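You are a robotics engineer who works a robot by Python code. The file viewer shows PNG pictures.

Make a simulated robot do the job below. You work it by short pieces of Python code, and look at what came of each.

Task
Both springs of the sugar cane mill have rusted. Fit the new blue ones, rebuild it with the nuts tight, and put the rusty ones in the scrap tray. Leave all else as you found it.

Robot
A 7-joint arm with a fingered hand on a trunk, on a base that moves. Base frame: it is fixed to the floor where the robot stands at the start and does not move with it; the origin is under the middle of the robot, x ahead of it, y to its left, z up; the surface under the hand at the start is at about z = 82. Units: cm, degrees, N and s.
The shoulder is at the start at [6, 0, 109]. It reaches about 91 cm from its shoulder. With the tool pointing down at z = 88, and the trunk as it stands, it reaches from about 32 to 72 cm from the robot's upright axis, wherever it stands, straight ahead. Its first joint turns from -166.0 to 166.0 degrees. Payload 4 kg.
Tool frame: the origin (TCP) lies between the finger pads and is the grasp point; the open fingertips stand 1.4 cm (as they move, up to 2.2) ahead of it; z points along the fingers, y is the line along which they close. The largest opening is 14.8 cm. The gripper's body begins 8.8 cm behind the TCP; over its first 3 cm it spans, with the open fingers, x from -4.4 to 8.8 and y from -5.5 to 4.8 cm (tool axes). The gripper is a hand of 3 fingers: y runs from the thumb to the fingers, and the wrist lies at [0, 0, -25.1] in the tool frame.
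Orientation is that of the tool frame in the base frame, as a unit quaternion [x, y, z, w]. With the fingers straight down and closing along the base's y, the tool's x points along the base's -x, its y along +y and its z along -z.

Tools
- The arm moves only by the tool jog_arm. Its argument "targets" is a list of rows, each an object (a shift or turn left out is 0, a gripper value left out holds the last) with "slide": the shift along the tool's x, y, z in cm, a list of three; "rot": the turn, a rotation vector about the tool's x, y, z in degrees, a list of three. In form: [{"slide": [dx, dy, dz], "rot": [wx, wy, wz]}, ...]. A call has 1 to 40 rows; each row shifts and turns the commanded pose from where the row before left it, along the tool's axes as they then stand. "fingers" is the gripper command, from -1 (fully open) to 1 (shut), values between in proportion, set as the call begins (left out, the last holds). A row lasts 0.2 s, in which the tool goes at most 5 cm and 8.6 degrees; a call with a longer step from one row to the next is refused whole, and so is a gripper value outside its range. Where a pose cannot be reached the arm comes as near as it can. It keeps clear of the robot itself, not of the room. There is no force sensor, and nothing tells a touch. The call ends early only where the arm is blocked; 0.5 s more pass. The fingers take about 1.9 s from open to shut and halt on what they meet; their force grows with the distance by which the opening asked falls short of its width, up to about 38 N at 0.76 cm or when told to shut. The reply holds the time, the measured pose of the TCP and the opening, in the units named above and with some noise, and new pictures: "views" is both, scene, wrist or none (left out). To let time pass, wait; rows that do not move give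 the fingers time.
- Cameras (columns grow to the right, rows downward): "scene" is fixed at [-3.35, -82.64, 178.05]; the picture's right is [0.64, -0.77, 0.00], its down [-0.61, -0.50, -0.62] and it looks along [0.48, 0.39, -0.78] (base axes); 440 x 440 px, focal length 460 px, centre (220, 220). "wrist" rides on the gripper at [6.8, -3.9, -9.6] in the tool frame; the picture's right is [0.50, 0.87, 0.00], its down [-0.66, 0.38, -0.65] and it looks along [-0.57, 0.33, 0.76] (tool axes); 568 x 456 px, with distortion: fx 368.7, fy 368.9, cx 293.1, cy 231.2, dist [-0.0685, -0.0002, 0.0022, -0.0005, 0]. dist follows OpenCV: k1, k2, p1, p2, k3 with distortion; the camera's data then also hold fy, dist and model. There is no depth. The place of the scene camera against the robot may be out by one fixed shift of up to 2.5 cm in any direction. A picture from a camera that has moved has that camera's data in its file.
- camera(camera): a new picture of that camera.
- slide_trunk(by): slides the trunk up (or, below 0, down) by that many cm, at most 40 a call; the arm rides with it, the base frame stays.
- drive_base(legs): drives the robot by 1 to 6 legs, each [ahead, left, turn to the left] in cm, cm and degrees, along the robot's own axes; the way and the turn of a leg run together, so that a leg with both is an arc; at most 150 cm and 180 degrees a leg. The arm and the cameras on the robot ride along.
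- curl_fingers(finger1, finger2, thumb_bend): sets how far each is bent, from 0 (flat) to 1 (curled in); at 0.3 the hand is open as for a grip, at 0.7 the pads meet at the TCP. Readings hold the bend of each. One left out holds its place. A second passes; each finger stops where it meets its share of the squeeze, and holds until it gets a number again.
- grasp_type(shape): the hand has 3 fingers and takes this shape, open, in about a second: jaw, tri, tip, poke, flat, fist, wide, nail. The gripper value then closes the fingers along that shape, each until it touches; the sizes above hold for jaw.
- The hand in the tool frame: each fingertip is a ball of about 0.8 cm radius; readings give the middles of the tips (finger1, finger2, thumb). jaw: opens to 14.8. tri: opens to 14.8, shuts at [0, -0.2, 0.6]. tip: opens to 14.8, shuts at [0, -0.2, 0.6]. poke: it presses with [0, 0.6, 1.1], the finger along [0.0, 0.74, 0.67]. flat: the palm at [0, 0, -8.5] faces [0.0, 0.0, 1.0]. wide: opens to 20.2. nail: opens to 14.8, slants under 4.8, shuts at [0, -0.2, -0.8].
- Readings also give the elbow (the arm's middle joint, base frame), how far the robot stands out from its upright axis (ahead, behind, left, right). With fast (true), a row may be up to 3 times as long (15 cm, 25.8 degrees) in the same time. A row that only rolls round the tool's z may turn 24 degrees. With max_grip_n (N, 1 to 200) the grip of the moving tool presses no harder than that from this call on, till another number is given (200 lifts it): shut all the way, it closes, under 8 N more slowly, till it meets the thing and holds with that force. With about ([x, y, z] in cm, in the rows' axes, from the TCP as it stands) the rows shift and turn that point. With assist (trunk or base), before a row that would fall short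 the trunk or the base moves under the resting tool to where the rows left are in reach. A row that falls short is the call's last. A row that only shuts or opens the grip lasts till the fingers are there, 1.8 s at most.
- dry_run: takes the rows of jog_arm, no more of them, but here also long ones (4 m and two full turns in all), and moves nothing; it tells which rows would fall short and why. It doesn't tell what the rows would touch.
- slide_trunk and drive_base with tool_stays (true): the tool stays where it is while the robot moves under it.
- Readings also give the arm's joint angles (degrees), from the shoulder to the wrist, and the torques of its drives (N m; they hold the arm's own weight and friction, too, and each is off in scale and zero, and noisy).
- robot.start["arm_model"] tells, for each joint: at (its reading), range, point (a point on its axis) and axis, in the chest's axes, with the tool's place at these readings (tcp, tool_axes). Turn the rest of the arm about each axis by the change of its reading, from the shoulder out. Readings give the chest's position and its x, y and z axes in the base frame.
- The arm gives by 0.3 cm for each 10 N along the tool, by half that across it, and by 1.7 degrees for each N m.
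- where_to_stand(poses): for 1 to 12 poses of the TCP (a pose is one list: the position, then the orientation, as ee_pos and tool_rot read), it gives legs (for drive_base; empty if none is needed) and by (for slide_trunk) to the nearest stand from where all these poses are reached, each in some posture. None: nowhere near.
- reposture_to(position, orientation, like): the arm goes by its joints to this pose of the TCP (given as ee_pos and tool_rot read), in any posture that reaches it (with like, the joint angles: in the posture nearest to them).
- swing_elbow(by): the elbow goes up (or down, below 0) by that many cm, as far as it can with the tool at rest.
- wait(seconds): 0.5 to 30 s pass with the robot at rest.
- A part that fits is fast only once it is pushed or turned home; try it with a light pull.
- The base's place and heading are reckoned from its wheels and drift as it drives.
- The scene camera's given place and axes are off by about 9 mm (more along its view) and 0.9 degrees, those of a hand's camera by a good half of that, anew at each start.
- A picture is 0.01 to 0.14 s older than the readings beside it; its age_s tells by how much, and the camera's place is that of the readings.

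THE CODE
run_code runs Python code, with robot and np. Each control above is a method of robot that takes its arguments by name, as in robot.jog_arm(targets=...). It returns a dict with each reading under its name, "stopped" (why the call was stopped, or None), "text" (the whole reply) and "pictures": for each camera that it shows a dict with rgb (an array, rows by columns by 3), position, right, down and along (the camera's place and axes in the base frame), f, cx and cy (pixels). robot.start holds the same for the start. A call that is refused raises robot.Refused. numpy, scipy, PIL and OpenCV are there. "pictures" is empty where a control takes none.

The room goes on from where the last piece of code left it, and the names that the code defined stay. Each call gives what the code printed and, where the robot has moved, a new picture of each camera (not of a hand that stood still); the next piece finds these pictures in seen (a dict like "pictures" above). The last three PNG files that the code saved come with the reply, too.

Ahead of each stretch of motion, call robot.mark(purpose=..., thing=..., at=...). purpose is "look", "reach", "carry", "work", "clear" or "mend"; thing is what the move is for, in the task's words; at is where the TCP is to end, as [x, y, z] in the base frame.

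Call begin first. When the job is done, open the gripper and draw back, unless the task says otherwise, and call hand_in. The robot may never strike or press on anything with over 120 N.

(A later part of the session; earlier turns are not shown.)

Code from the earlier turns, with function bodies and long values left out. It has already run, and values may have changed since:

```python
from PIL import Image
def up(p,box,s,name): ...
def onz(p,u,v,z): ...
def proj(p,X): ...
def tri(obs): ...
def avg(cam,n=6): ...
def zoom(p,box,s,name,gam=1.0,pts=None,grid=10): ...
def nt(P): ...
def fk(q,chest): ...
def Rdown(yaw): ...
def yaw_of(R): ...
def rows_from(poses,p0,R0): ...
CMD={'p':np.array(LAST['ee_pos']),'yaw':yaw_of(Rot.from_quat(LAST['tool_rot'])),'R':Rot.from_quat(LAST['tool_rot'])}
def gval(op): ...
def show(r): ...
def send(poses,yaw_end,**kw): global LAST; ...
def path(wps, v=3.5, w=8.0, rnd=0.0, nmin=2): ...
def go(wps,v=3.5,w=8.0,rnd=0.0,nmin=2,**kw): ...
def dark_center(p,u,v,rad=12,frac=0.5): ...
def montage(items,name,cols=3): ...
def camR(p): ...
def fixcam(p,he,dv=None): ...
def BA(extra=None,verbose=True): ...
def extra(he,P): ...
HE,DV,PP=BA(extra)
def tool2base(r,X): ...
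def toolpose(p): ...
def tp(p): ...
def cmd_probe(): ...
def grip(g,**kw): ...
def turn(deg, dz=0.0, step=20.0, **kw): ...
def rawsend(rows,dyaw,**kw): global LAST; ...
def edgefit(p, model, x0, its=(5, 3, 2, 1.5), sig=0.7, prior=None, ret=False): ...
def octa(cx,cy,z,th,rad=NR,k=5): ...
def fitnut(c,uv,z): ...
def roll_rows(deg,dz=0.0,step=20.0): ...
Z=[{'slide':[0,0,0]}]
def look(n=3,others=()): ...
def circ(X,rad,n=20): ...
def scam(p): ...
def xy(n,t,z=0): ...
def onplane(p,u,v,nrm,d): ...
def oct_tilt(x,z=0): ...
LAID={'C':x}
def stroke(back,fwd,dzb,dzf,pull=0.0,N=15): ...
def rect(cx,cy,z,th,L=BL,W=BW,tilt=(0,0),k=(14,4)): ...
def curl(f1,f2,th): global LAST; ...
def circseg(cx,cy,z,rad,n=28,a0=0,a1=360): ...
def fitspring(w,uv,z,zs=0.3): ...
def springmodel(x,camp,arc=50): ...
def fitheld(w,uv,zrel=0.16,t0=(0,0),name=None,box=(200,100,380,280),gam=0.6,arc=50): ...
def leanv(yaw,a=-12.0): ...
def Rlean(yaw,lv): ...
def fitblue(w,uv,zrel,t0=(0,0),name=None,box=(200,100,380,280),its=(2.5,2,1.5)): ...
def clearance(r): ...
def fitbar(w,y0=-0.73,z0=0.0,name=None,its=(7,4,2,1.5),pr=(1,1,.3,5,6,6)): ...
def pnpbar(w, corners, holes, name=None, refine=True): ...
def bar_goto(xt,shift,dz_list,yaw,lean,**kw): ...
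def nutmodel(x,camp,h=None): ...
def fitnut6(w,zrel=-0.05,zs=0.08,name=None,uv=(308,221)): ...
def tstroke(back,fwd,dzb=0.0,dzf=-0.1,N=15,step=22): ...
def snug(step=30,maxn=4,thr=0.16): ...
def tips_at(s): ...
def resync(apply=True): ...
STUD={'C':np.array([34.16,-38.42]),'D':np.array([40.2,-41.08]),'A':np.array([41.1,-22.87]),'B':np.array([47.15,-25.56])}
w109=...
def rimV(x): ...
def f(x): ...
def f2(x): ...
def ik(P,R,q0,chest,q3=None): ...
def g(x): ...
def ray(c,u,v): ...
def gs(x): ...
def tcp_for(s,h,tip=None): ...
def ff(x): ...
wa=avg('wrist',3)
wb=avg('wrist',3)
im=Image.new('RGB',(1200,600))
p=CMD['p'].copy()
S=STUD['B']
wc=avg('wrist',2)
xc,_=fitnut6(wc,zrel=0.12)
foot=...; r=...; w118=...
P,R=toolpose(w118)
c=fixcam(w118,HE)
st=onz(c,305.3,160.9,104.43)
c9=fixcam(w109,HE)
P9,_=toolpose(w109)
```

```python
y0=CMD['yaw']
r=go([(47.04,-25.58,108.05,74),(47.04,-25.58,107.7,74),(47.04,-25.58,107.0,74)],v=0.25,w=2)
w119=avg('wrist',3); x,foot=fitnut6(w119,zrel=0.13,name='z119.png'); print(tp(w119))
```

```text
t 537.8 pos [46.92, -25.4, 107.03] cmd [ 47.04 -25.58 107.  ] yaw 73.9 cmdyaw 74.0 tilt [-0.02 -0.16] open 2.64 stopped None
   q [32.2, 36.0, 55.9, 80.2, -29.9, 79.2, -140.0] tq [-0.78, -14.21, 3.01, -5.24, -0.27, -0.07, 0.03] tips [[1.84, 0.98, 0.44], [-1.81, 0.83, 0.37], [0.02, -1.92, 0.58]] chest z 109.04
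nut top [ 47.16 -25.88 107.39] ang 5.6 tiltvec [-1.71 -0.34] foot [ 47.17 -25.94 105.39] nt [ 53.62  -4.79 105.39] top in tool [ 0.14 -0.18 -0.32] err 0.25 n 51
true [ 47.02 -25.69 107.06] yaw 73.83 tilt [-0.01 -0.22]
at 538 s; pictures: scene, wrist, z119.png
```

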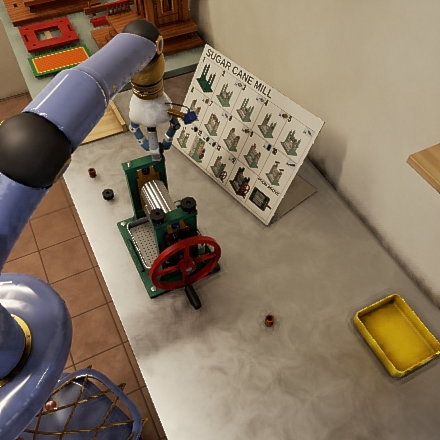

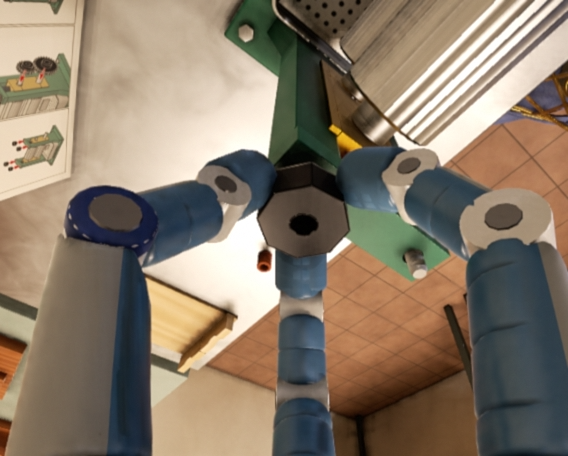

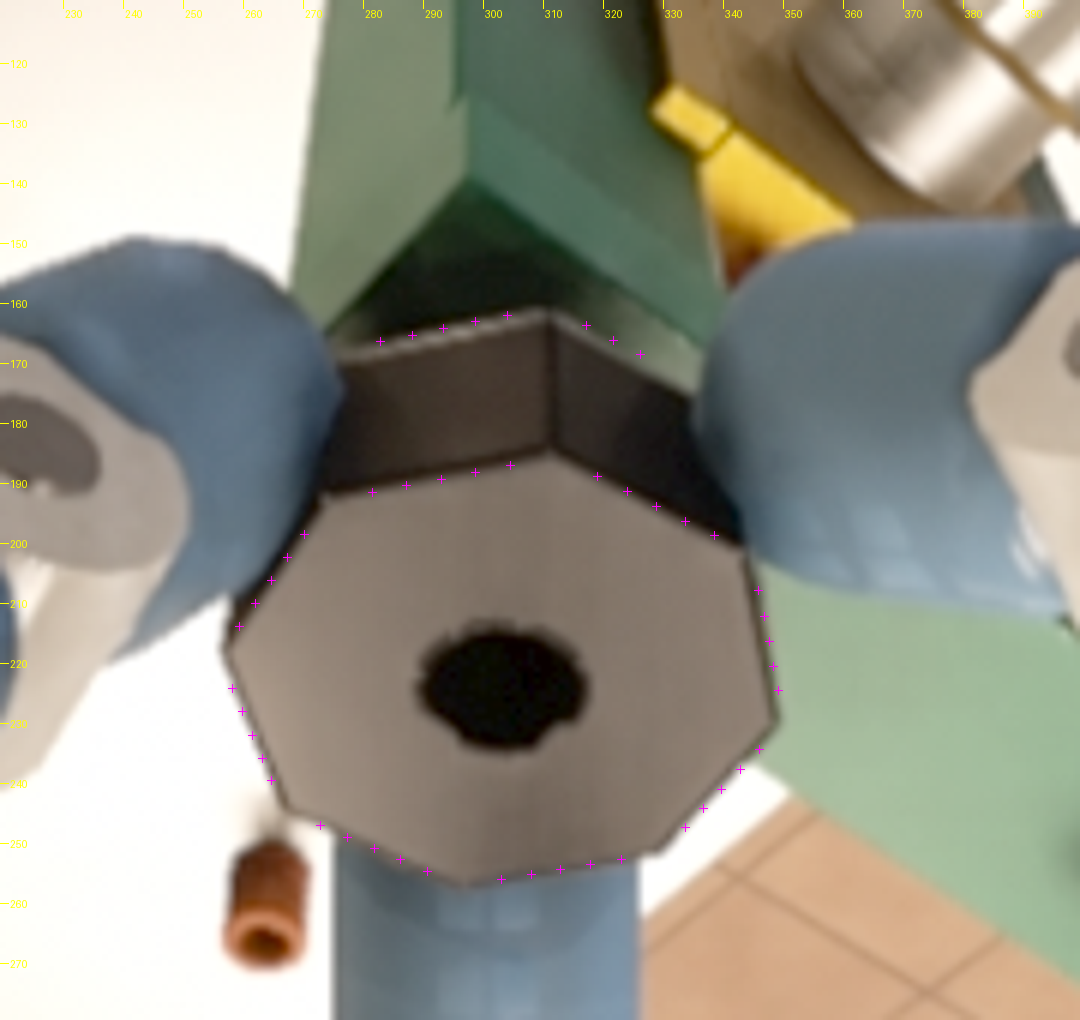

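```python
robot.mark(purpose='work',thing='nut',at=[47.1,-25.57,106.3])
d=CMD['R'].inv().apply([0.06,0.01,0])
rows=[{'slide':[float(d[0]/2),float(d[1]/2),0.18]},{'slide':[float(d[0]/2),float(d[1]/2),0.12]}]+roll_rows(-315,-0.15,18)
r=rawsend(rows,-315,max_grip_n=12)
w120=look(3)
if abs(r['joint torques'][6])<0.15 and r['stopped'] is None and r['ee_pos'][2]<107.0:
    r=tstroke(315,-315); w121=look(3)
```

```text
t 542.8 pos [47.16, -25.59, 106.6] cmd [ 47.1  -25.57 106.55] yaw 118.7 cmdyaw -241.0 tilt [-0.14  0.22] open 2.69 stopped None
   q [-9.1, 26.7, -9.0, 80.3, 4.4, 73.5, 150.9] tq [-0.24, -16.23, -1.47, -8.29, -0.21, -1.17, -0.02] tips [[1.85, 1.09, 0.56], [-1.92, 0.85, 0.57], [0.02, -1.92, 0.58]] chest z 109.06
true [ 47.15 -25.64 106.64] yaw 118.71 tilt [-0.1   0.13]
  held/near nut [ 47.19 -25.61 106.84   5.87] px [305.02 226.67] err 0.22 n 39 rel [0.04 0.02 0.2 ] ang-yaw 22.2
t 547.7 pos [47.21, -25.64, 106.61] cmd [ 47.1  -25.57 106.55] yaw 74.2 cmdyaw 74.0 tilt [ 0.23 -0.11] open 4.26 stopped None
   q [31.7, 35.9, 54.8, 80.3, -29.4, 78.7, -140.8] tq [-0.13, -14.7, 3.43, -5.4, -0.04, 0.1, -0.03] tips [[2.54, 1.46, 0.67], [-2.59, 1.46, 0.67], [-0.03, -2.89, 0.56]] chest z 108.99
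t 552.8 pos [47.13, -25.67, 106.5] cmd [ 47.1  -25.57 106.45] yaw 118.8 cmdyaw -241.0 tilt [ 0. -0.] open 2.63 stopped None
   q [-7.6, 26.5, -6.8, 80.6, 3.2, 73.1, 151.7] tq [-0.28, -16.22, -0.53, -7.25, 0.08, -0.4, -0.03] tips [[1.73, 1.02, 0.46], [-1.95, 1.16, 0.5], [0.08, -1.9, 0.65]] chest z 109.02
true [ 47.04 -25.68 106.49] yaw 118.73 tilt [-0.01  0.02]
  held/near nut [ 47.05 -25.65 106.74   5.78] px [305.31 228.11] err 0.19 n 37 rel [0.01 0.03 0.25] ang-yaw 22.1
at 553 s; pictures: scene, wrist
```

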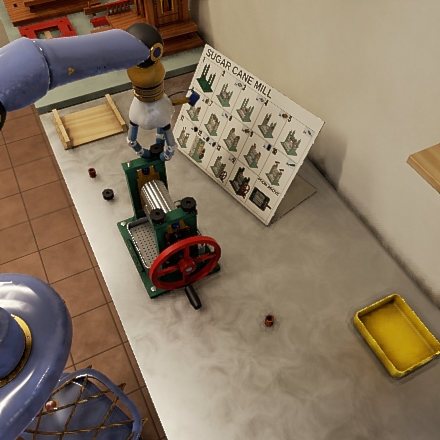

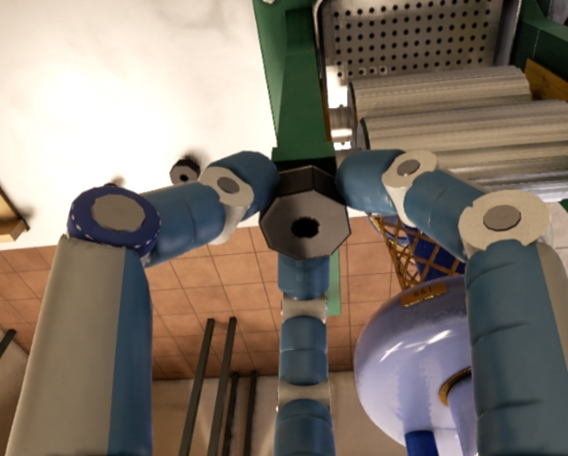

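```python
r=tstroke(315,-315); w=look(2)
if abs(r['joint torques'][6])<0.15 and r['stopped'] is None:
    r=tstroke(315,-315,dzf=-0.05); w122=look(3)
```

```text
t 557.8 pos [47.13, -25.64, 106.45] cmd [ 47.1  -25.57 106.45] yaw 74.0 cmdyaw 74.0 tilt [0. 0.] open 4.19 stopped None
   q [31.1, 35.6, 53.6, 80.5, -28.6, 78.1, -141.1] tq [-0.44, -14.34, 3.1, -5.59, -0.15, 0.07, -0.02] tips [[2.54, 1.49, 0.62], [-2.4, 1.45, 0.61], [0.02, -2.86, 0.65]] chest z 109.01
t 562.9 pos [47.13, -25.54, 106.35] cmd [ 47.1  -25.57 106.35] yaw 118.7 cmdyaw -241.0 tilt [-0.22 -0.14] open 2.44 stopped None
   q [-9.5, 26.7, -9.3, 80.7, 4.3, 73.1, 150.9] tq [0.04, -16.44, -0.48, -6.94, 0.08, -0.38, -0.03] tips [[1.75, 0.95, 0.58], [-1.79, 1.16, 0.61], [-0.05, -2.04, 0.58]] chest z 109.04
true [ 47.07 -25.7  106.38] yaw 118.72 tilt [-0.16  0.01]
  held/near nut [ 47.11 -25.72 106.66   7.08] px [306.16 227.63] err 0.23 n 39 rel [ 0.04 -0.02  0.28] ang-yaw 23.4
t 567.7 pos [47.12, -25.66, 106.35] cmd [ 47.1  -25.57 106.35] yaw 74.1 cmdyaw 74.0 tilt [-0.18 -0.14] open 4.02 stopped None
   q [31.5, 35.9, 54.4, 80.6, -29.2, 78.3, -140.6] tq [-0.1, -14.06, 3.37, -5.14, -0.18, -0.05, -0.01] tips [[2.6, 1.48, 0.66], [-2.63, 1.53, 0.57], [0.02, -2.88, 0.61]] chest z 109.03
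t 572.7 pos [47.14, -25.54, 106.33] cmd [ 47.1  -25.57 106.3 ] yaw 118.4 cmdyaw -241.0 tilt [ 0. -0.] open 2.4 stopped None
   q [-8.1, 26.5, -7.5, 80.9, 3.5, 72.9, 151.7] tq [-0.62, -17.62, -0.91, -8.73, 0.07, -0.52, 0.02] tips [[1.75, 1.03, 0.62], [-1.8, 1.1, 0.63], [0.02, -1.97, 0.56]] chest z 108.95
true [ 47.14 -25.75 106.3 ] yaw 118.48 tilt [-0.03  0.06]
  held/near nut [ 47.2  -25.73 106.55   7.07] px [304.75 227.31] err 0.26 n 35 rel [0.06 0.02 0.26] ang-yaw 23.6
at 573 s; pictures: scene, wrist
```

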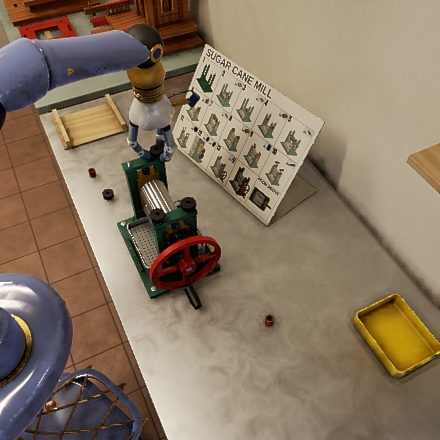

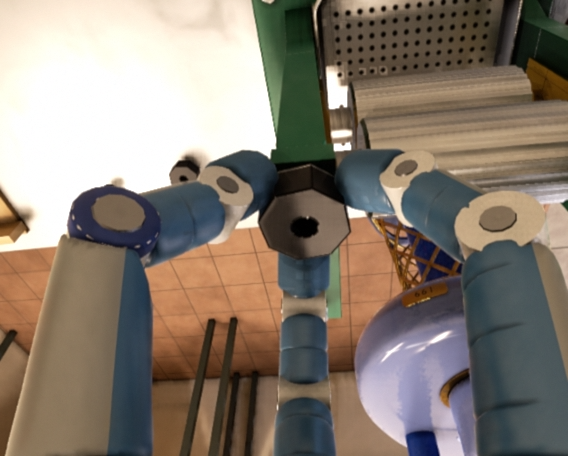

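```python
rawsend(Z+roll_rows(315,0,23),315,fingers=gval(4.3),max_grip_n=15)
r=rawsend(Z+roll_rows(-255,-0.05,20),-255,fingers=1.0,max_grip_n=200)
w123=look(2)
```

```text
t 577.6 pos [47.03, -25.67, 106.46] cmd [ 47.1  -25.57 106.3 ] yaw 73.7 cmdyaw 74.0 tilt [ 0.23 -0.11] open 4.2 stopped None
   q [31.2, 35.4, 53.6, 80.7, -28.6, 78.0, -140.8] tq [-0.75, -13.76, 3.23, -5.44, -0.1, 0.04, -0.04] tips [[2.51, 1.52, 0.55], [-2.43, 1.5, 0.61], [-0.05, -2.83, 0.6]] chest z 109.02
t 582.3 pos [47.08, -25.61, 106.24] cmd [ 47.1  -25.57 106.25] yaw 178.7 cmdyaw -181.0 tilt [-0.11  0.12] open 2.62 stopped None
   q [-0.9, 26.5, 2.8, 81.0, -1.1, 72.7, 94.8] tq [0.43, -17.19, -0.81, -8.26, -0.33, -1.06, 0.21] tips [[1.84, 0.83, 0.54], [-1.62, 1.16, 0.53], [0.01, -1.9, 0.4]] chest z 109.03
true [ 47.02 -25.7  106.31] yaw 178.65 tilt [-0.21  0.16]
  held/near nut [ 47.05 -25.63 106.51  28.5 ] px [305.02 225.52] err 0.36 n 38 rel [0.03 0.06 0.19] ang-yaw 29.9
at 582 s; pictures: scene, wrist
```

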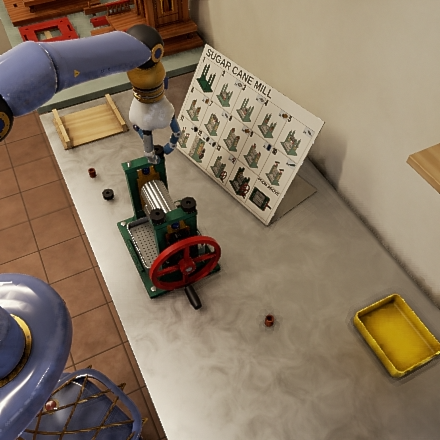

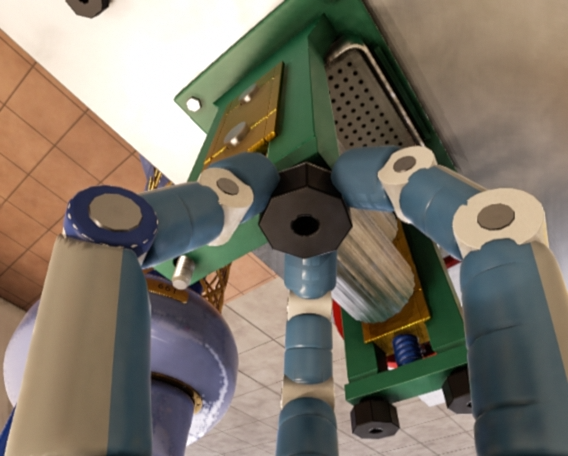

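```python
print(r["joints allow a turn about the tool's z of"])
r=rawsend(roll_rows(-75,0,12),-75)
w124=look(3)
```

```text
[90.0, -300.0]
t 584.6 pos [46.97, -25.39, 106.2] cmd [ 47.1  -25.57 106.25] yaw 104.4 cmdyaw -256.0 tilt [0.05 0.25] open 2.58 stopped None
   q [-11.3, 26.8, -12.0, 81.0, 5.9, 72.8, 164.2] tq [1.8, -17.85, -3.32, -9.49, -0.75, -1.26, 0.62] tips [[1.98, 0.62, 0.49], [-1.37, 1.35, 0.41], [0.01, -1.9, 0.4]] chest z 109.03
true [ 46.97 -25.41 106.23] yaw 104.40 tilt [-0.01  0.19]
  held/near nut [ 47.06 -25.61 106.43   7.28] px [308.62 222.43] err 0.22 n 31 rel [ 0.09 -0.2   0.21] ang-yaw 37.9
at 585 s; pictures: scene, wrist
```

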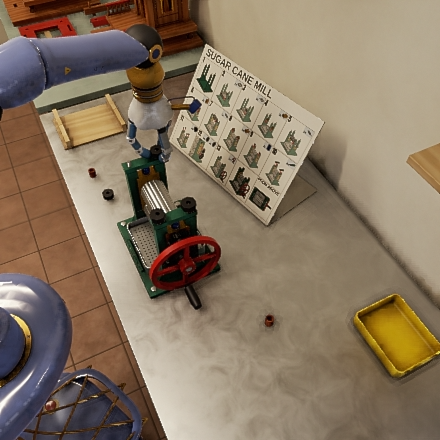

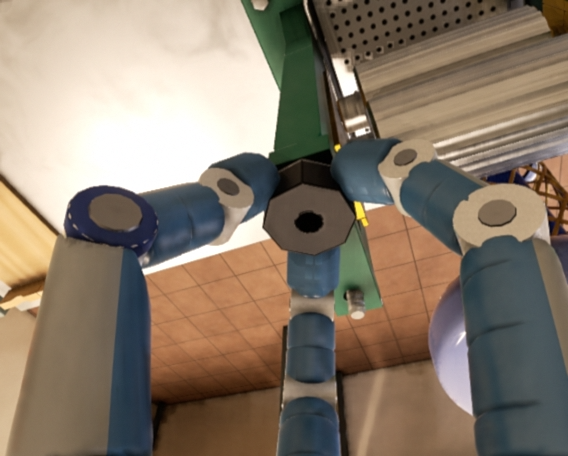

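```python
robot.mark(purpose='clear',thing='nut',at=[47.1,-25.57,110.3])
grip(gval(4.6),max_grip_n=12)
resync()
A=np.array([42.34,-8.62]); p=CMD['p'].copy(); y0=CMD['yaw']
robot.mark(purpose='reach',thing='nut',at=[42.34,-8.62,83.6])
wps=[(p[0],p[1],109.8,y0),(A[0],A[1],109.8,-135),(A[0],A[1],86.8,14)]
poses,y=path(wps,3.0,8.4,1.2); print(len(poses)); print(robot.dry_run(targets=rows_from(poses,CMD['p'],CMD['R']))['text'])
r=send(poses,y)
clearance(r)
w125=avg('wrist',3); c=fixcam(w125,HE); print(tp(w125))
u=proj(c,np.r_[A,83.82])[0]; x,u,e,E=fitnut(c,u,83.82); print(x,u,e,len(E))
P,R=toolpose(w125); print('rel',onz(c,*u,83.82)-P); resync()
```

```text
t 586.0 pos [47.14, -25.6, 106.34] cmd [ 47.1  -25.57 106.25] yaw 103.6 cmdyaw -256.0 tilt [0.05 0.25] open 4.76 stopped None
   q [-11.2, 26.8, -12.1, 80.7, 6.0, 73.1, 164.8] tq [-0.36, -14.99, -0.97, -6.07, -0.11, -0.03, -0.03] tips [[2.68, 1.51, 0.6], [-2.78, 1.6, 0.5], [0.01, -3.07, 0.62]] chest z 109.03
robot command [ 47.12 -25.62 106.39] mine [ 47.1  -25.57 106.25] rot diff [ 0.02  0.   -0.46]
35
every row is in reach
fingertips at the last pose, as now bent (base frame): [[39.3, -7.8, 86.1], [44.6, -6.4, 86.2], [43.1, -11.6, 86.1]]
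t 593.4 pos [42.28, -8.73, 86.75] cmd [42.34 -8.62 86.8 ] yaw 13.8 cmdyaw 14.0 tilt [-0.23 -0.03] open 4.75 stopped None
   q [3.9, 46.4, 38.4, 96.2, -35.6, 50.5, -54.6] tq [-0.76, -15.75, 2.93, -4.79, -0.18, -0.02, 0.01] tips [[2.68, 1.51, 0.6], [-2.78, 1.6, 0.5], [0.01, -3.07, 0.62]] chest z 108.96
elbow [ 32.57 -15.88 129.99] forearm axis to mill tops [13.98 24.76 17.84 28.07 32.72]
true [42.36 -8.8  86.67] yaw 13.80 tilt [-0.22  0.05]
[42.41 -8.82 83.77 35.69] [303.25 177.31] 0.24045826906690101 40
rel [ 0.02 -0.05 -2.85]
robot command [42.3  -8.65 86.73] mine [42.34 -8.62 86.8 ] rot diff [-0.03 -0.   -0.08]
at 593 s; pictures: scene, wrist
```

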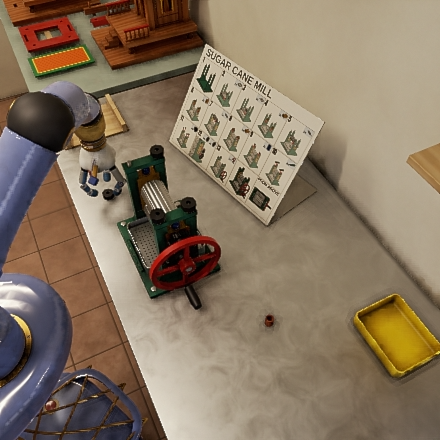

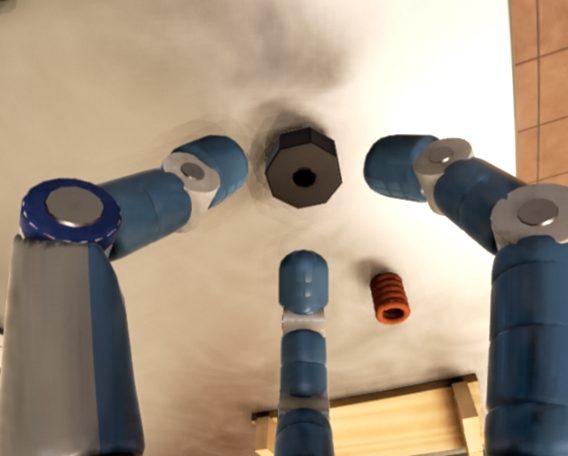

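```python
r=go([(42.33,-8.68,83.58,13.5)],v=1.0)
w=look(2)
c=fixcam(w,HE); P,R=toolpose(w); x,u,e,E=fitnut(c,(306,226),83.82)
if np.linalg.norm(u-[306,226])<9:
    r=grip(1.0,max_grip_n=10)
    w126=avg('wrist',3); x,foot=fitnut6(w126,zrel=0.15,name='z126.png')
```

```text
t 594.8 pos [42.42, -8.73, 83.55] cmd [42.33 -8.68 83.58] yaw 13.7 cmdyaw 13.5 tilt [-0.11 -0.01] open 4.75 stopped None
   q [2.3, 49.6, 36.1, 96.3, -37.6, 47.2, -53.1] tq [-0.32, -17.21, 3.03, -3.85, -0.1, -0.03, 0.01] tips [[2.68, 1.51, 0.6], [-2.78, 1.6, 0.5], [0.01, -3.07, 0.62]] chest z 108.96
true [42.4  -8.67 83.68] yaw 13.73 tilt [-0.14 -0.  ]
  held/near nut [42.34 -8.76 83.93 35.3 ] px [305.69 225.7 ] err 0.26 n 40 rel [-0.06 -0.09  0.26] ang-yaw 21.6
t 596.4 pos [42.41, -8.73, 83.56] cmd [42.33 -8.68 83.58] yaw 13.6 cmdyaw 13.5 tilt [-0.11 -0.01] open 2.87 stopped None
   q [2.3, 49.5, 36.1, 96.3, -37.6, 47.1, -53.1] tq [-0.22, -16.78, 3.51, -4.13, -0.12, 0.05, -0.04] tips [[1.65, 1.02, 0.54], [-1.94, 1.07, 0.49], [0.04, -2.15, 0.53]] chest z 108.96
nut top [42.43 -8.83 83.99] ang 34.9 tiltvec [-0.84  1.14] foot [42.39 -8.86 81.99] nt [42.38  8.93 81.99] top in tool [-0.01 -0.16 -0.31] err 0.15 n 51
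at 596 s; pictures: scene, wrist, z126.png
```

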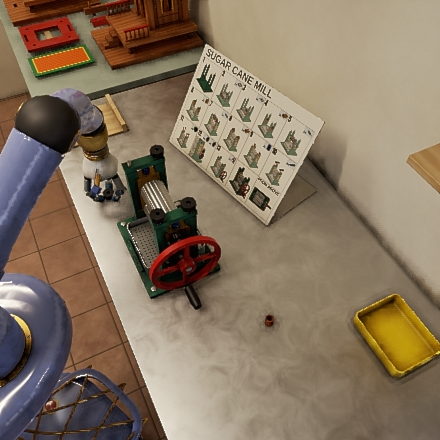

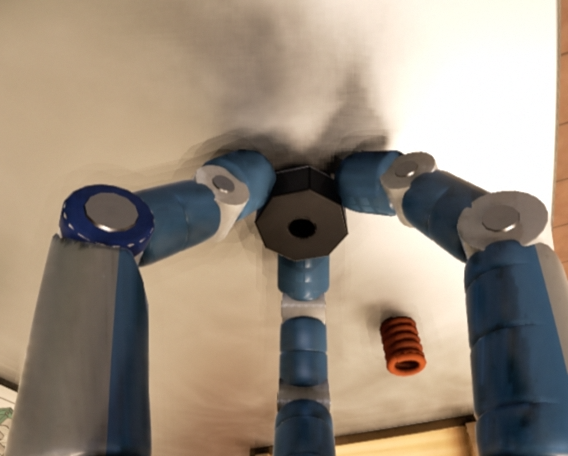

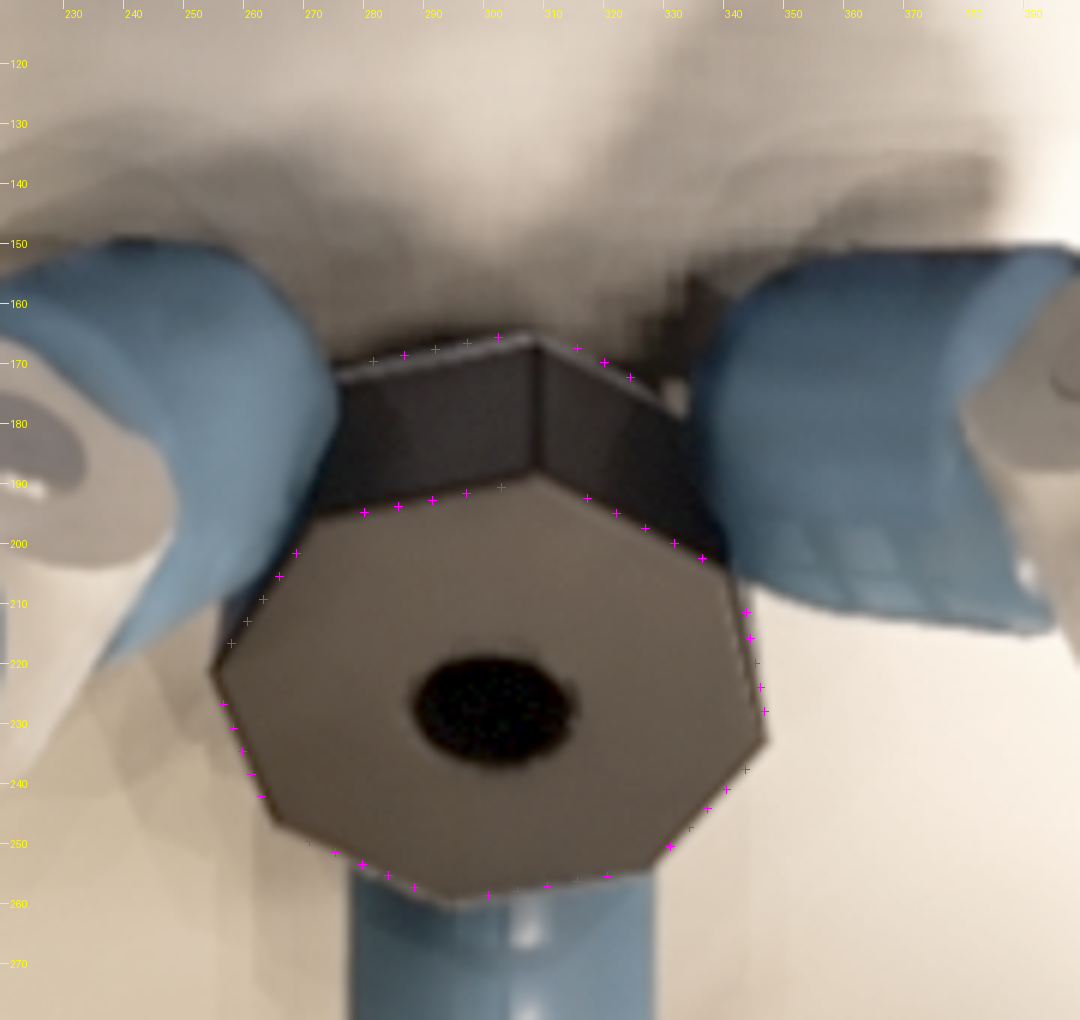

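```python
resync(); p=CMD['p'].copy(); S=STUD['A']; y0=CMD['yaw']
robot.mark(purpose='carry',thing='nut',at=[float(S[0]),float(S[1]),107.0])
r=go([(p[0],p[1],88.5,y0)],v=1.3)
wc=avg('wrist',2); xc,_=fitnut6(wc,zrel=0.2)
if 2.45<r['opening']<3.0 and np.hypot(xc[4],xc[5])<4:
    wps=[(p[0],p[1],100,28),(p[0],p[1],110.2,55),(S[0],S[1],110.2,76),(S[0],S[1],108.7,76)]
    poses,y=path(wps,2.0,4.5,1.0); d=robot.dry_run(targets=rows_from(poses,CMD['p'],CMD['R'])); print(len(poses),d['text'])
    if d['text'].startswith('every row'):
        r=send(poses,y)
        w127=avg('wrist',4); x,foot=fitnut6(w127,zrel=0.2); print(tp(w127))
        c=fixcam(w127,HE); print('expected stud base px',proj(c,np.r_[S,104.43]))
        zoom(w127,(250,110,370,210),9,'z127.png',0.7,grid=10)
```

```text
robot command [42.34 -8.64 83.61] mine [42.33 -8.68 83.58] rot diff [0.01 0.01 0.01]
t 598.1 pos [42.28, -8.61, 88.42] cmd [42.34 -8.64 88.5 ] yaw 13.7 cmdyaw 13.5 tilt [-0.11 -0.01] open 2.83 stopped None
   q [4.3, 44.6, 39.1, 95.9, -34.0, 52.2, -55.5] tq [-0.18, -15.65, 3.09, -4.93, -0.04, 0.12, -0.05] tips [[1.65, 1.02, 0.54], [-1.8, 1.06, 0.42], [0.04, -2.15, 0.53]] chest z 108.96
nut top [42.51 -8.74 88.56] ang 36.0 tiltvec [ 0.05 -1.84] foot [42.58 -8.74 86.56] nt [42.5   9.11 86.56] top in tool [-0.08 -0.09 -0.18] err 0.23 n 55
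21 every row is in reach
fingertips at the last pose, as now bent (base frame): [[39.7, -24.3, 108.2], [40.5, -20.9, 108.2], [43.2, -23.4, 108.2]]
t 602.8 pos [41.05, -22.94, 108.78] cmd [ 41.1  -22.87 108.7 ] yaw 75.8 cmdyaw 76.0 tilt [-0.16  0.02] open 2.87 stopped None
   q [42.0, 28.8, 67.8, 92.4, -27.1, 77.5, -136.6] tq [-0.36, -11.46, 3.16, -5.5, -0.11, 0.02, 0.04] tips [[1.79, 0.91, 0.53], [-1.91, 0.98, 0.53], [0.04, -2.15, 0.53]] chest z 108.97
nut top [ 41.18 -22.72 108.96] ang 8.3 tiltvec [1.06 0.4 ] foot [ 41.17 -22.68 106.96] nt [ 46.81  -4.22 106.96] top in tool [-0.11 -0.15 -0.2 ] err 0.17 n 54
true [ 41.01 -22.78 108.77] yaw 75.72 tilt [-0.17 -0.  ]
expected stud base px [[302.47 156.61]]
at 603 s; pictures: scene, wrist, z127.png
```

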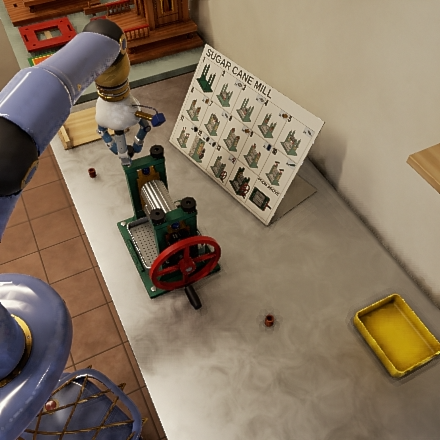

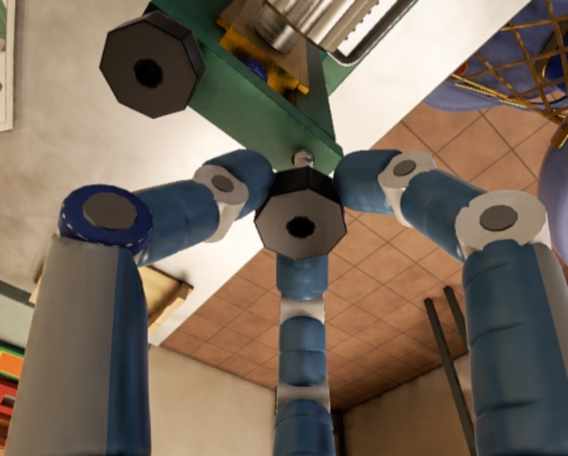

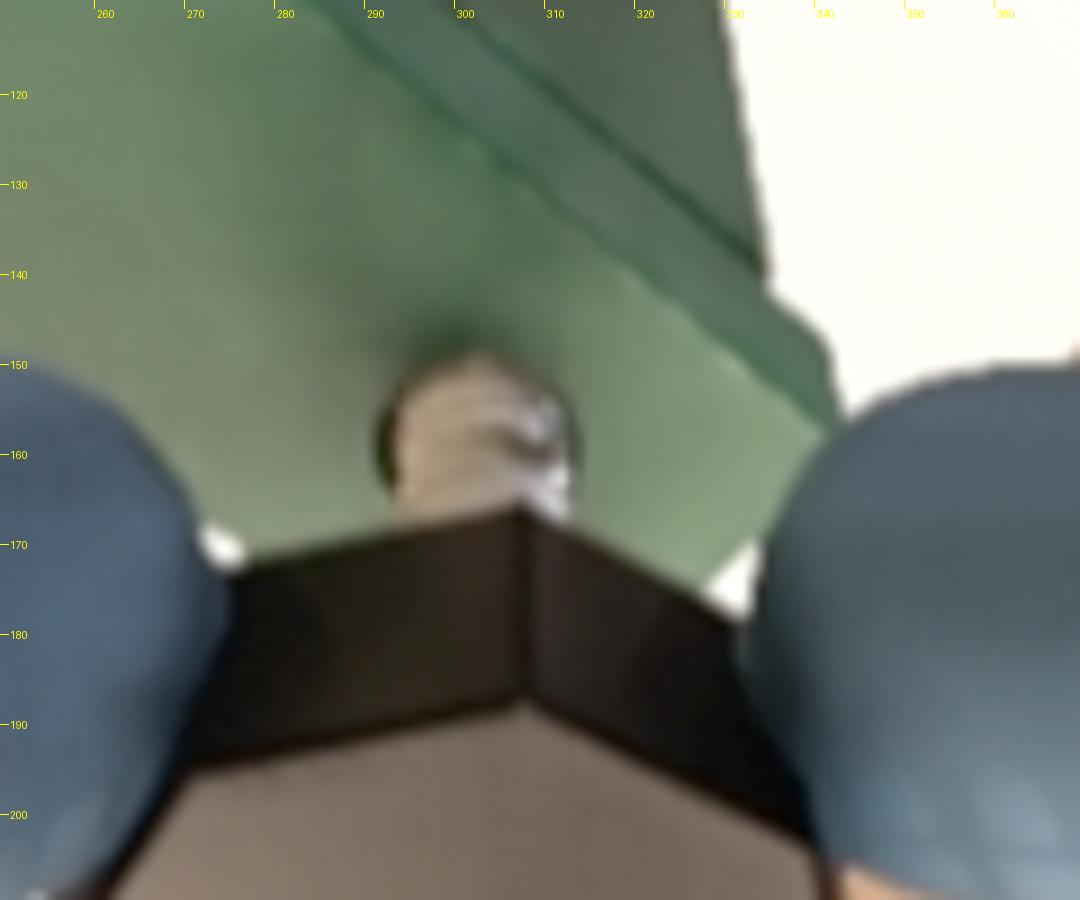

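```python
resync()
P,R=toolpose(w127); st=onz(c,303.0,158.2,104.43); dd=st-foot; print('stud',st,'stud-foot',dd,'stud in cmd',CMD['p'][:2]+(st-P)[:2])
SA=CMD['p'][:2]+(st-P)[:2]
tg=CMD['p'][:2]+dd[:2]+[0.0,-0.02]; print(tg)
if np.linalg.norm(dd[:2])<0.4:
    r=go([(tg[0],tg[1],108.0,76),(tg[0],tg[1],107.6,76),(tg[0],tg[1],106.92,76)],v=0.3,w=2)
    w128=avg('wrist',3); x,foot=fitnut6(w128,zrel=0.2,name='z128.png'); print(tp(w128))
```

```text
robot command [ 41.11 -22.85 108.71] mine [ 41.1  -22.87 108.7 ] rot diff [-0.01  0.    0.01]
stud [ 41.06 -22.8  104.43] stud-foot [-0.11 -0.12 -2.53] stud in cmd [ 41.16 -22.87]
[ 41.   -22.99]
t 604.6 pos [40.93, -23.14, 106.84] cmd [ 41.   -22.99 106.92] yaw 75.8 cmdyaw 76.0 tilt [-0.16  0.02] open 2.87 stopped None
   q [42.1, 29.4, 67.0, 95.1, -27.9, 74.7, -136.0] tq [0.46, -11.77, 3.13, -5.31, -0.34, -0.01, 0.03] tips [[1.79, 0.91, 0.53], [-1.91, 0.98, 0.53], [0.04, -2.15, 0.53]] chest z 108.97
nut top [ 41.15 -23.2  107.26] ang 7.7 tiltvec [-1.44 -0.25] foot [ 41.16 -23.25 105.26] nt [ 47.03  -4.74 105.26] top in tool [ 0.02 -0.25 -0.34] err 0.20 n 53
true [ 40.91 -23.12 106.92] yaw 75.81 tilt [-0.29 -0.1 ]
at 605 s; pictures: scene, wrist, z128.png
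```

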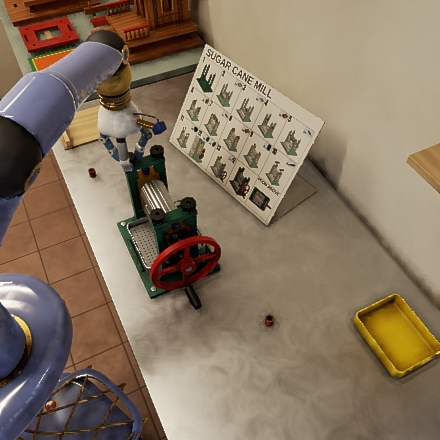

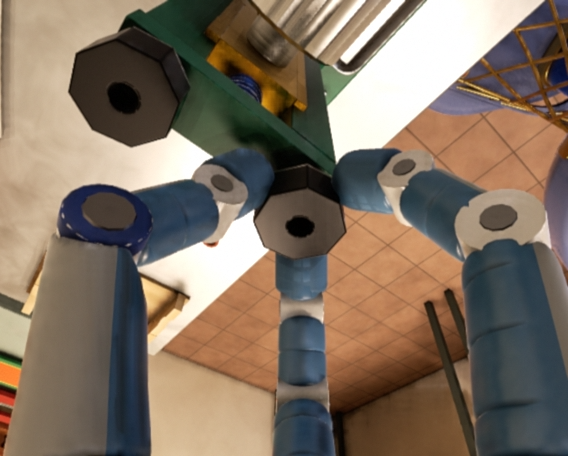

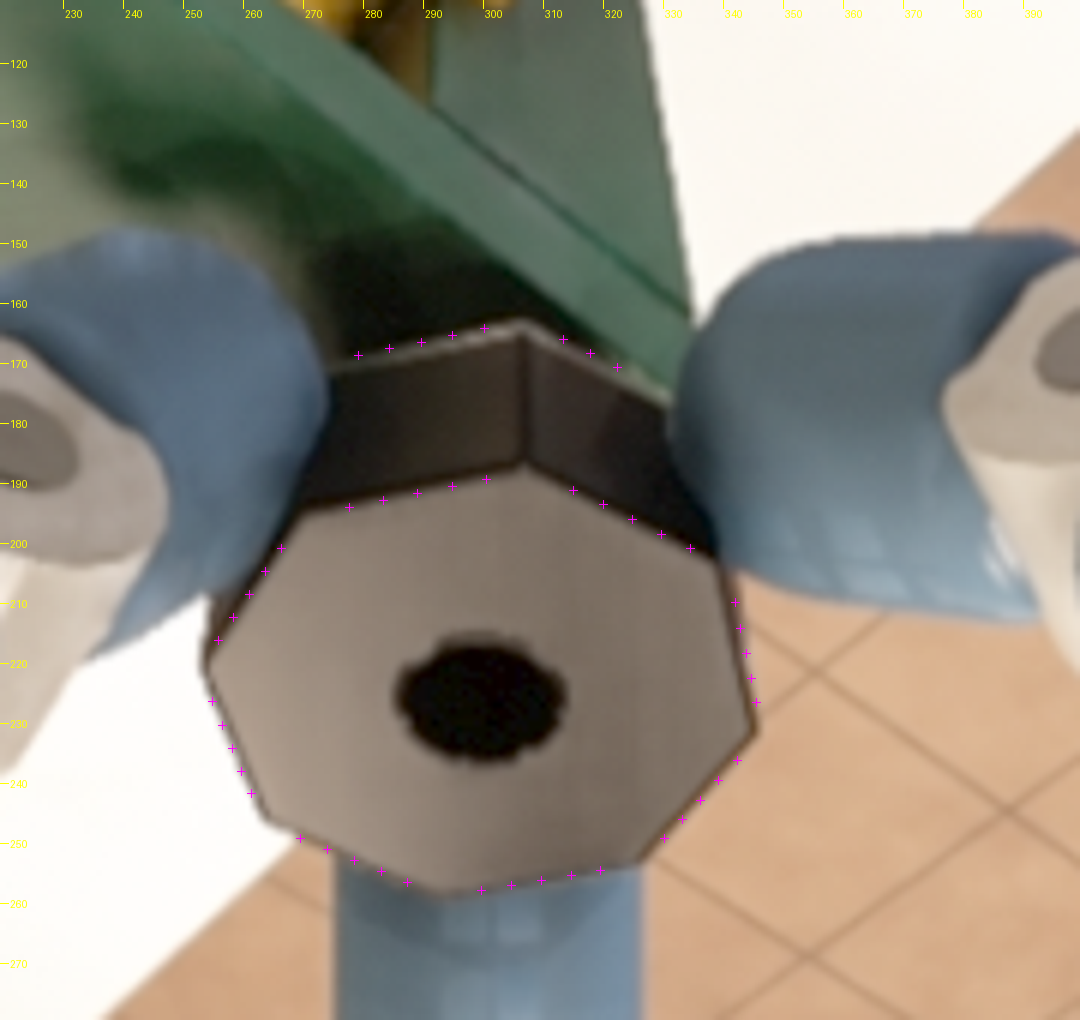

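```python
robot.mark(purpose='work',thing='nut',at=[41.13,-22.89,106.3])
d=CMD['R'].inv().apply([0.13,0.10,0])
rows=[{'slide':[float(d[0]/2),float(d[1]/2),0.17]},{'slide':[float(d[0]/2),float(d[1]/2),0.12]}]+roll_rows(-315,-0.13,18)
r=rawsend(rows,-315,max_grip_n=12)
w129=look(3); print(r["joints allow a turn about the tool's z of"])
if abs(r['joint torques'][6])<0.15 and r['stopped'] is None and r['ee_pos'][2]<107.0:
    r=tstroke(315,-315,dzf=-0.08); w130=look(3)
```

```text
t 609.6 pos [41.01, -23.07, 106.57] cmd [ 41.13 -22.89 106.5 ] yaw 120.9 cmdyaw -239.0 tilt [0.16 0.04] open 2.87 stopped None
   q [-0.7, 16.5, 7.2, 95.4, -2.2, 68.1, 157.3] tq [-1.16, -11.04, 0.14, -6.18, 0.12, -0.73, 0.03] tips [[1.7, 0.94, 0.59], [-1.91, 0.98, 0.53], [0.03, -1.94, 0.53]] chest z 109.0
true [ 41.12 -23.14 106.61] yaw 121.10 tilt [0.1  0.02]
  held/near nut [ 41.16 -23.01 106.88   8.2 ] px [302.38 229.02] err 0.24 n 39 rel [0.04 0.13 0.27] ang-yaw 22.1
[20.0, -360.0]
t 614.5 pos [41.12, -22.9, 106.51] cmd [ 41.13 -22.89 106.5 ] yaw 75.9 cmdyaw 76.0 tilt [ 0.16 -0.02] open 4.51 stopped None
   q [41.7, 30.1, 66.9, 95.2, -28.7, 74.0, -135.5] tq [-0.44, -10.61, 2.89, -5.78, -0.22, 0.06, 0.0] tips [[2.53, 1.54, 0.62], [-2.56, 1.4, 0.54], [-0.02, -2.84, 0.43]] chest z 109.0
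t 619.9 pos [40.99, -23.04, 106.34] cmd [ 41.13 -22.89 106.42] yaw 120.4 cmdyaw -239.0 tilt [ 0.1  -0.06] open 2.63 stopped None
   q [-0.2, 16.6, 8.1, 95.8, -2.5, 67.6, 158.2] tq [0.91, -14.46, -1.5, -7.17, -0.86, -0.24, 0.03] tips [[1.84, 0.91, 0.58], [-1.97, 0.91, 0.51], [0.04, -1.93, 0.57]] chest z 109.02
true [ 41.1  -22.98 106.34] yaw 120.46 tilt [0.13 0.03]
  held/near nut [ 41.13 -22.98 106.79   8.04] px [305.77 231.37] err 0.17 n 37 rel [0.03 0.   0.45] ang-yaw 22.6
at 620 s; pictures: scene, wrist
```

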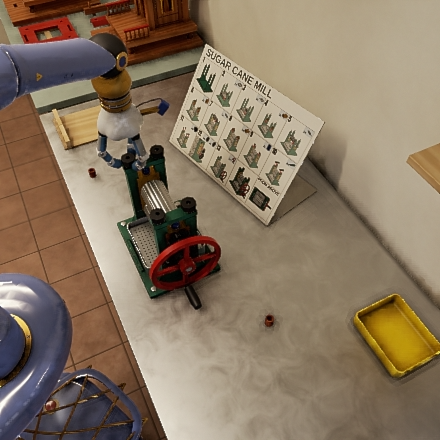

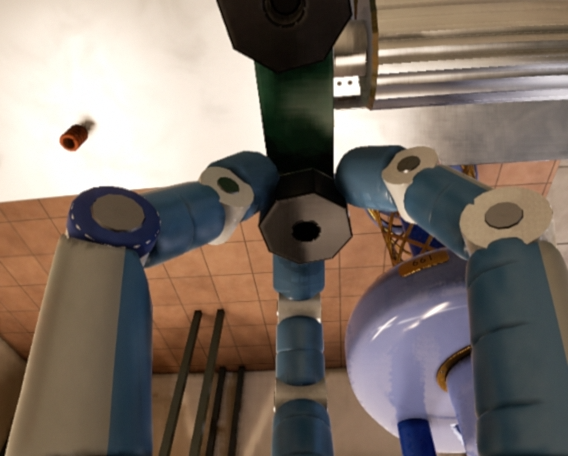

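```python
r=tstroke(315,-315,dzf=-0.04); w=look(2)
if abs(r['joint torques'][6])<0.15 and r['stopped'] is None:
    r=tstroke(315,-315,dzf=-0.06); w131=look(3)
```

```text
t 624.7 pos [41.12, -22.85, 106.33] cmd [ 41.13 -22.89 106.42] yaw 75.8 cmdyaw 76.0 tilt [0. 0.] open 4.39 stopped None
   q [40.9, 29.5, 65.3, 95.3, -27.7, 73.5, -136.1] tq [-0.17, -10.95, 3.29, -5.63, -0.18, 0.07, 0.0] tips [[2.43, 1.36, 0.68], [-2.58, 1.41, 0.7], [-0.02, -3.01, 0.59]] chest z 108.96
t 629.9 pos [41.09, -22.91, 106.17] cmd [ 41.13 -22.89 106.38] yaw 120.3 cmdyaw -239.0 tilt [0.06 0.1 ] open 2.67 stopped None
   q [0.9, 16.8, 9.2, 95.6, -2.7, 67.9, 158.5] tq [-0.39, -14.77, -0.42, -9.34, -0.31, -1.21, 0.03] tips [[1.8, 0.95, 0.59], [-1.97, 0.9, 0.51], [0.0, -2.05, 0.55]] chest z 108.93
true [ 41.12 -22.98 106.16] yaw 120.29 tilt [-0.06  0.16]
  held/near nut [ 41.16 -22.93 106.55   6.82] px [304.43 230.67] err 0.18 n 37 rel [0.04 0.05 0.4 ] ang-yaw 21.5
t 634.8 pos [41.2, -22.91, 106.39] cmd [ 41.13 -22.89 106.38] yaw 75.9 cmdyaw 76.0 tilt [-0.14  0.18] open 4.41 stopped None
   q [41.2, 29.7, 65.8, 95.3, -27.9, 73.6, -136.2] tq [-0.13, -11.15, 3.29, -5.34, -0.2, -0.1, -0.02] tips [[2.51, 1.48, 0.67], [-2.48, 1.45, 0.47], [0.02, -2.91, 0.55]] chest z 108.91
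t 640.1 pos [41.07, -22.93, 106.2] cmd [ 41.13 -22.89 106.32] yaw 120.4 cmdyaw -239.0 tilt [ 0. -0.] open 2.85 stopped None
   q [0.0, 16.6, 8.3, 95.8, -2.7, 67.6, 158.3] tq [-0.37, -13.73, 0.13, -7.05, -0.13, -0.23, -0.03] tips [[1.85, 0.87, 0.46], [-1.89, 0.86, 0.47], [-0.02, -2.04, 0.46]] chest z 108.94
true [ 41.08 -22.99 106.2 ] yaw 120.54 tilt [ 0.07 -0.03]
  held/near nut [ 41.13 -22.94 106.51   5.9 ] px [304.14 228.78] err 0.24 n 39 rel [0.05 0.05 0.31] ang-yaw 20.4
at 640 s; pictures: scene, wrist
```

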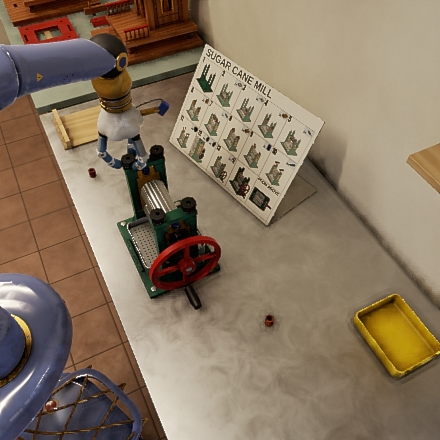

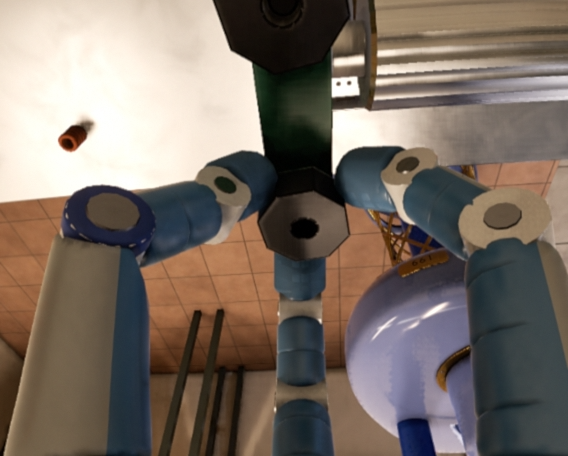

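```python
rawsend(Z+roll_rows(315,0,23),315,fingers=gval(4.3),max_grip_n=15)
r=rawsend(Z+roll_rows(-255,-0.03,20),-255,fingers=1.0,max_grip_n=200)
w132=look(2); print(r["joints allow a turn about the tool's z of"])
```

```text
t 644.9 pos [41.07, -22.92, 106.37] cmd [ 41.13 -22.89 106.32] yaw 75.8 cmdyaw 76.0 tilt [-0.09 -0.07] open 4.34 stopped None
   q [40.7, 29.0, 64.8, 95.5, -27.3, 73.3, -136.4] tq [-0.01, -10.99, 3.19, -5.56, -0.2, 0.08, -0.02] tips [[2.6, 1.49, 0.62], [-2.48, 1.54, 0.61], [-0.02, -2.9, 0.6]] chest z 108.93
t 649.5 pos [41.09, -22.84, 106.15] cmd [ 41.13 -22.89 106.29] yaw -179.3 cmdyaw -179.0 tilt [-0.11 -0.12] open 2.76 stopped None
   q [6.7, 17.3, 16.7, 95.7, -5.4, 67.9, 100.5] tq [-0.05, -14.57, -0.19, -8.73, -0.17, -1.44, 0.2] tips [[1.78, 0.81, 0.58], [-1.58, 1.25, 0.38], [0.0, -1.83, 0.48]] chest z 108.96
true [ 40.89 -23.07 106.16] yaw -179.28 tilt [-0.12 -0.16]
  held/near nut [ 40.94 -23.01 106.47  27.18] px [305.49 227.57] err 0.20 n 36 rel [0.05 0.06 0.31] ang-yaw 26.5
[80.0, -320.0]
at 649 s; pictures: scene, wrist
```

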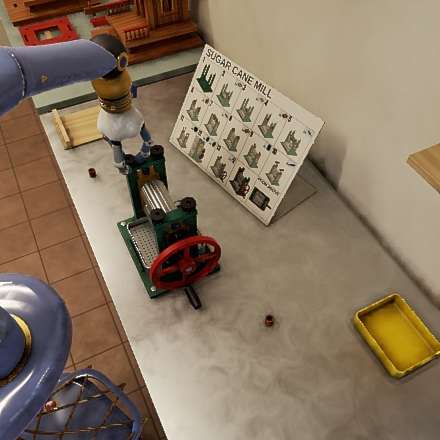

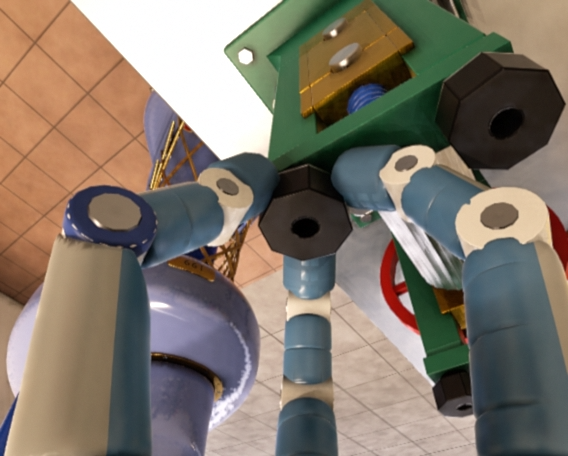

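```python
r=rawsend(roll_rows(-73,0,11),-73)
w133=look(3)
c=fixcam(w133,HE); xB=fitnut(c,proj(c,np.r_[STUD['B'],106.45])[0],106.45); print('B',xB[:3])
```

```text
t 651.7 pos [40.86, -22.75, 106.06] cmd [ 41.13 -22.89 106.29] yaw 108.2 cmdyaw -252.0 tilt [-0.03  0.16] open 2.74 stopped None
   q [-3.1, 16.6, 4.6, 95.9, -1.2, 67.6, 169.4] tq [1.5, -15.03, -1.92, -9.31, -0.59, -1.16, 0.57] tips [[1.95, 0.73, 0.43], [-1.43, 1.25, 0.37], [0.0, -1.83, 0.48]] chest z 108.96
true [ 41.04 -22.8  106.1 ] yaw 108.25 tilt [-0.1   0.12]
  held/near nut [ 41.11 -22.91 106.35   9.07] px [307.28 225.12] err 0.27 n 35 rel [ 0.07 -0.11  0.25] ang-yaw 35.8
B (array([ 47.15, -25.57, 106.34,   8.91]), array([224.98,  11.91]), np.float64(0.1137658431120466))
at 652 s; pictures: scene, wrist
```

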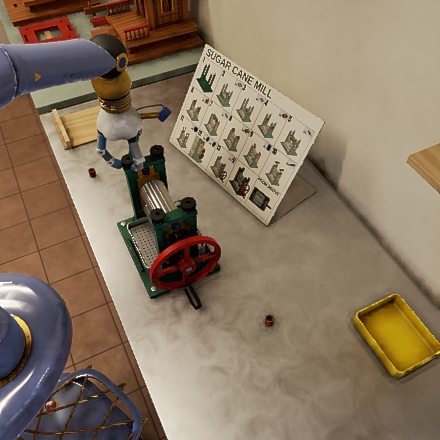

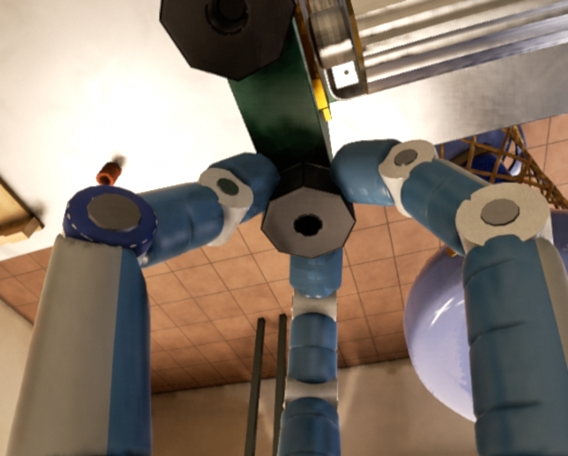

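```python
s134=avg('scene',8); sc=scam(s134)
zoom(s134,(345,280,440,390),10,'z134.png',0.8,grid=10)
for uv in [(92,172),(269,319)]:
    X=onz(sc,*uv,83.1); print(X,nt(X))
print(LAID['rusty1'],LAID['rusty2'])
c=fixcam(w133,HE); print('rusty1 from wrist',onz(c,106,181,84.2))
```

```text
[45.18  0.88 83.1 ] [41.01 18.97 83.1 ]
[ 40.44 -63.2   83.1 ] [ 62.43 -41.61  83.1 ]
[44.96  0.96 83.96 -0.34  0.08] [ 40.15 -63.68  84.09   0.09  -0.66]
rusty1 from wrist [44.9  0.5 84.2]
at 652 s; pictures: z134.png
```

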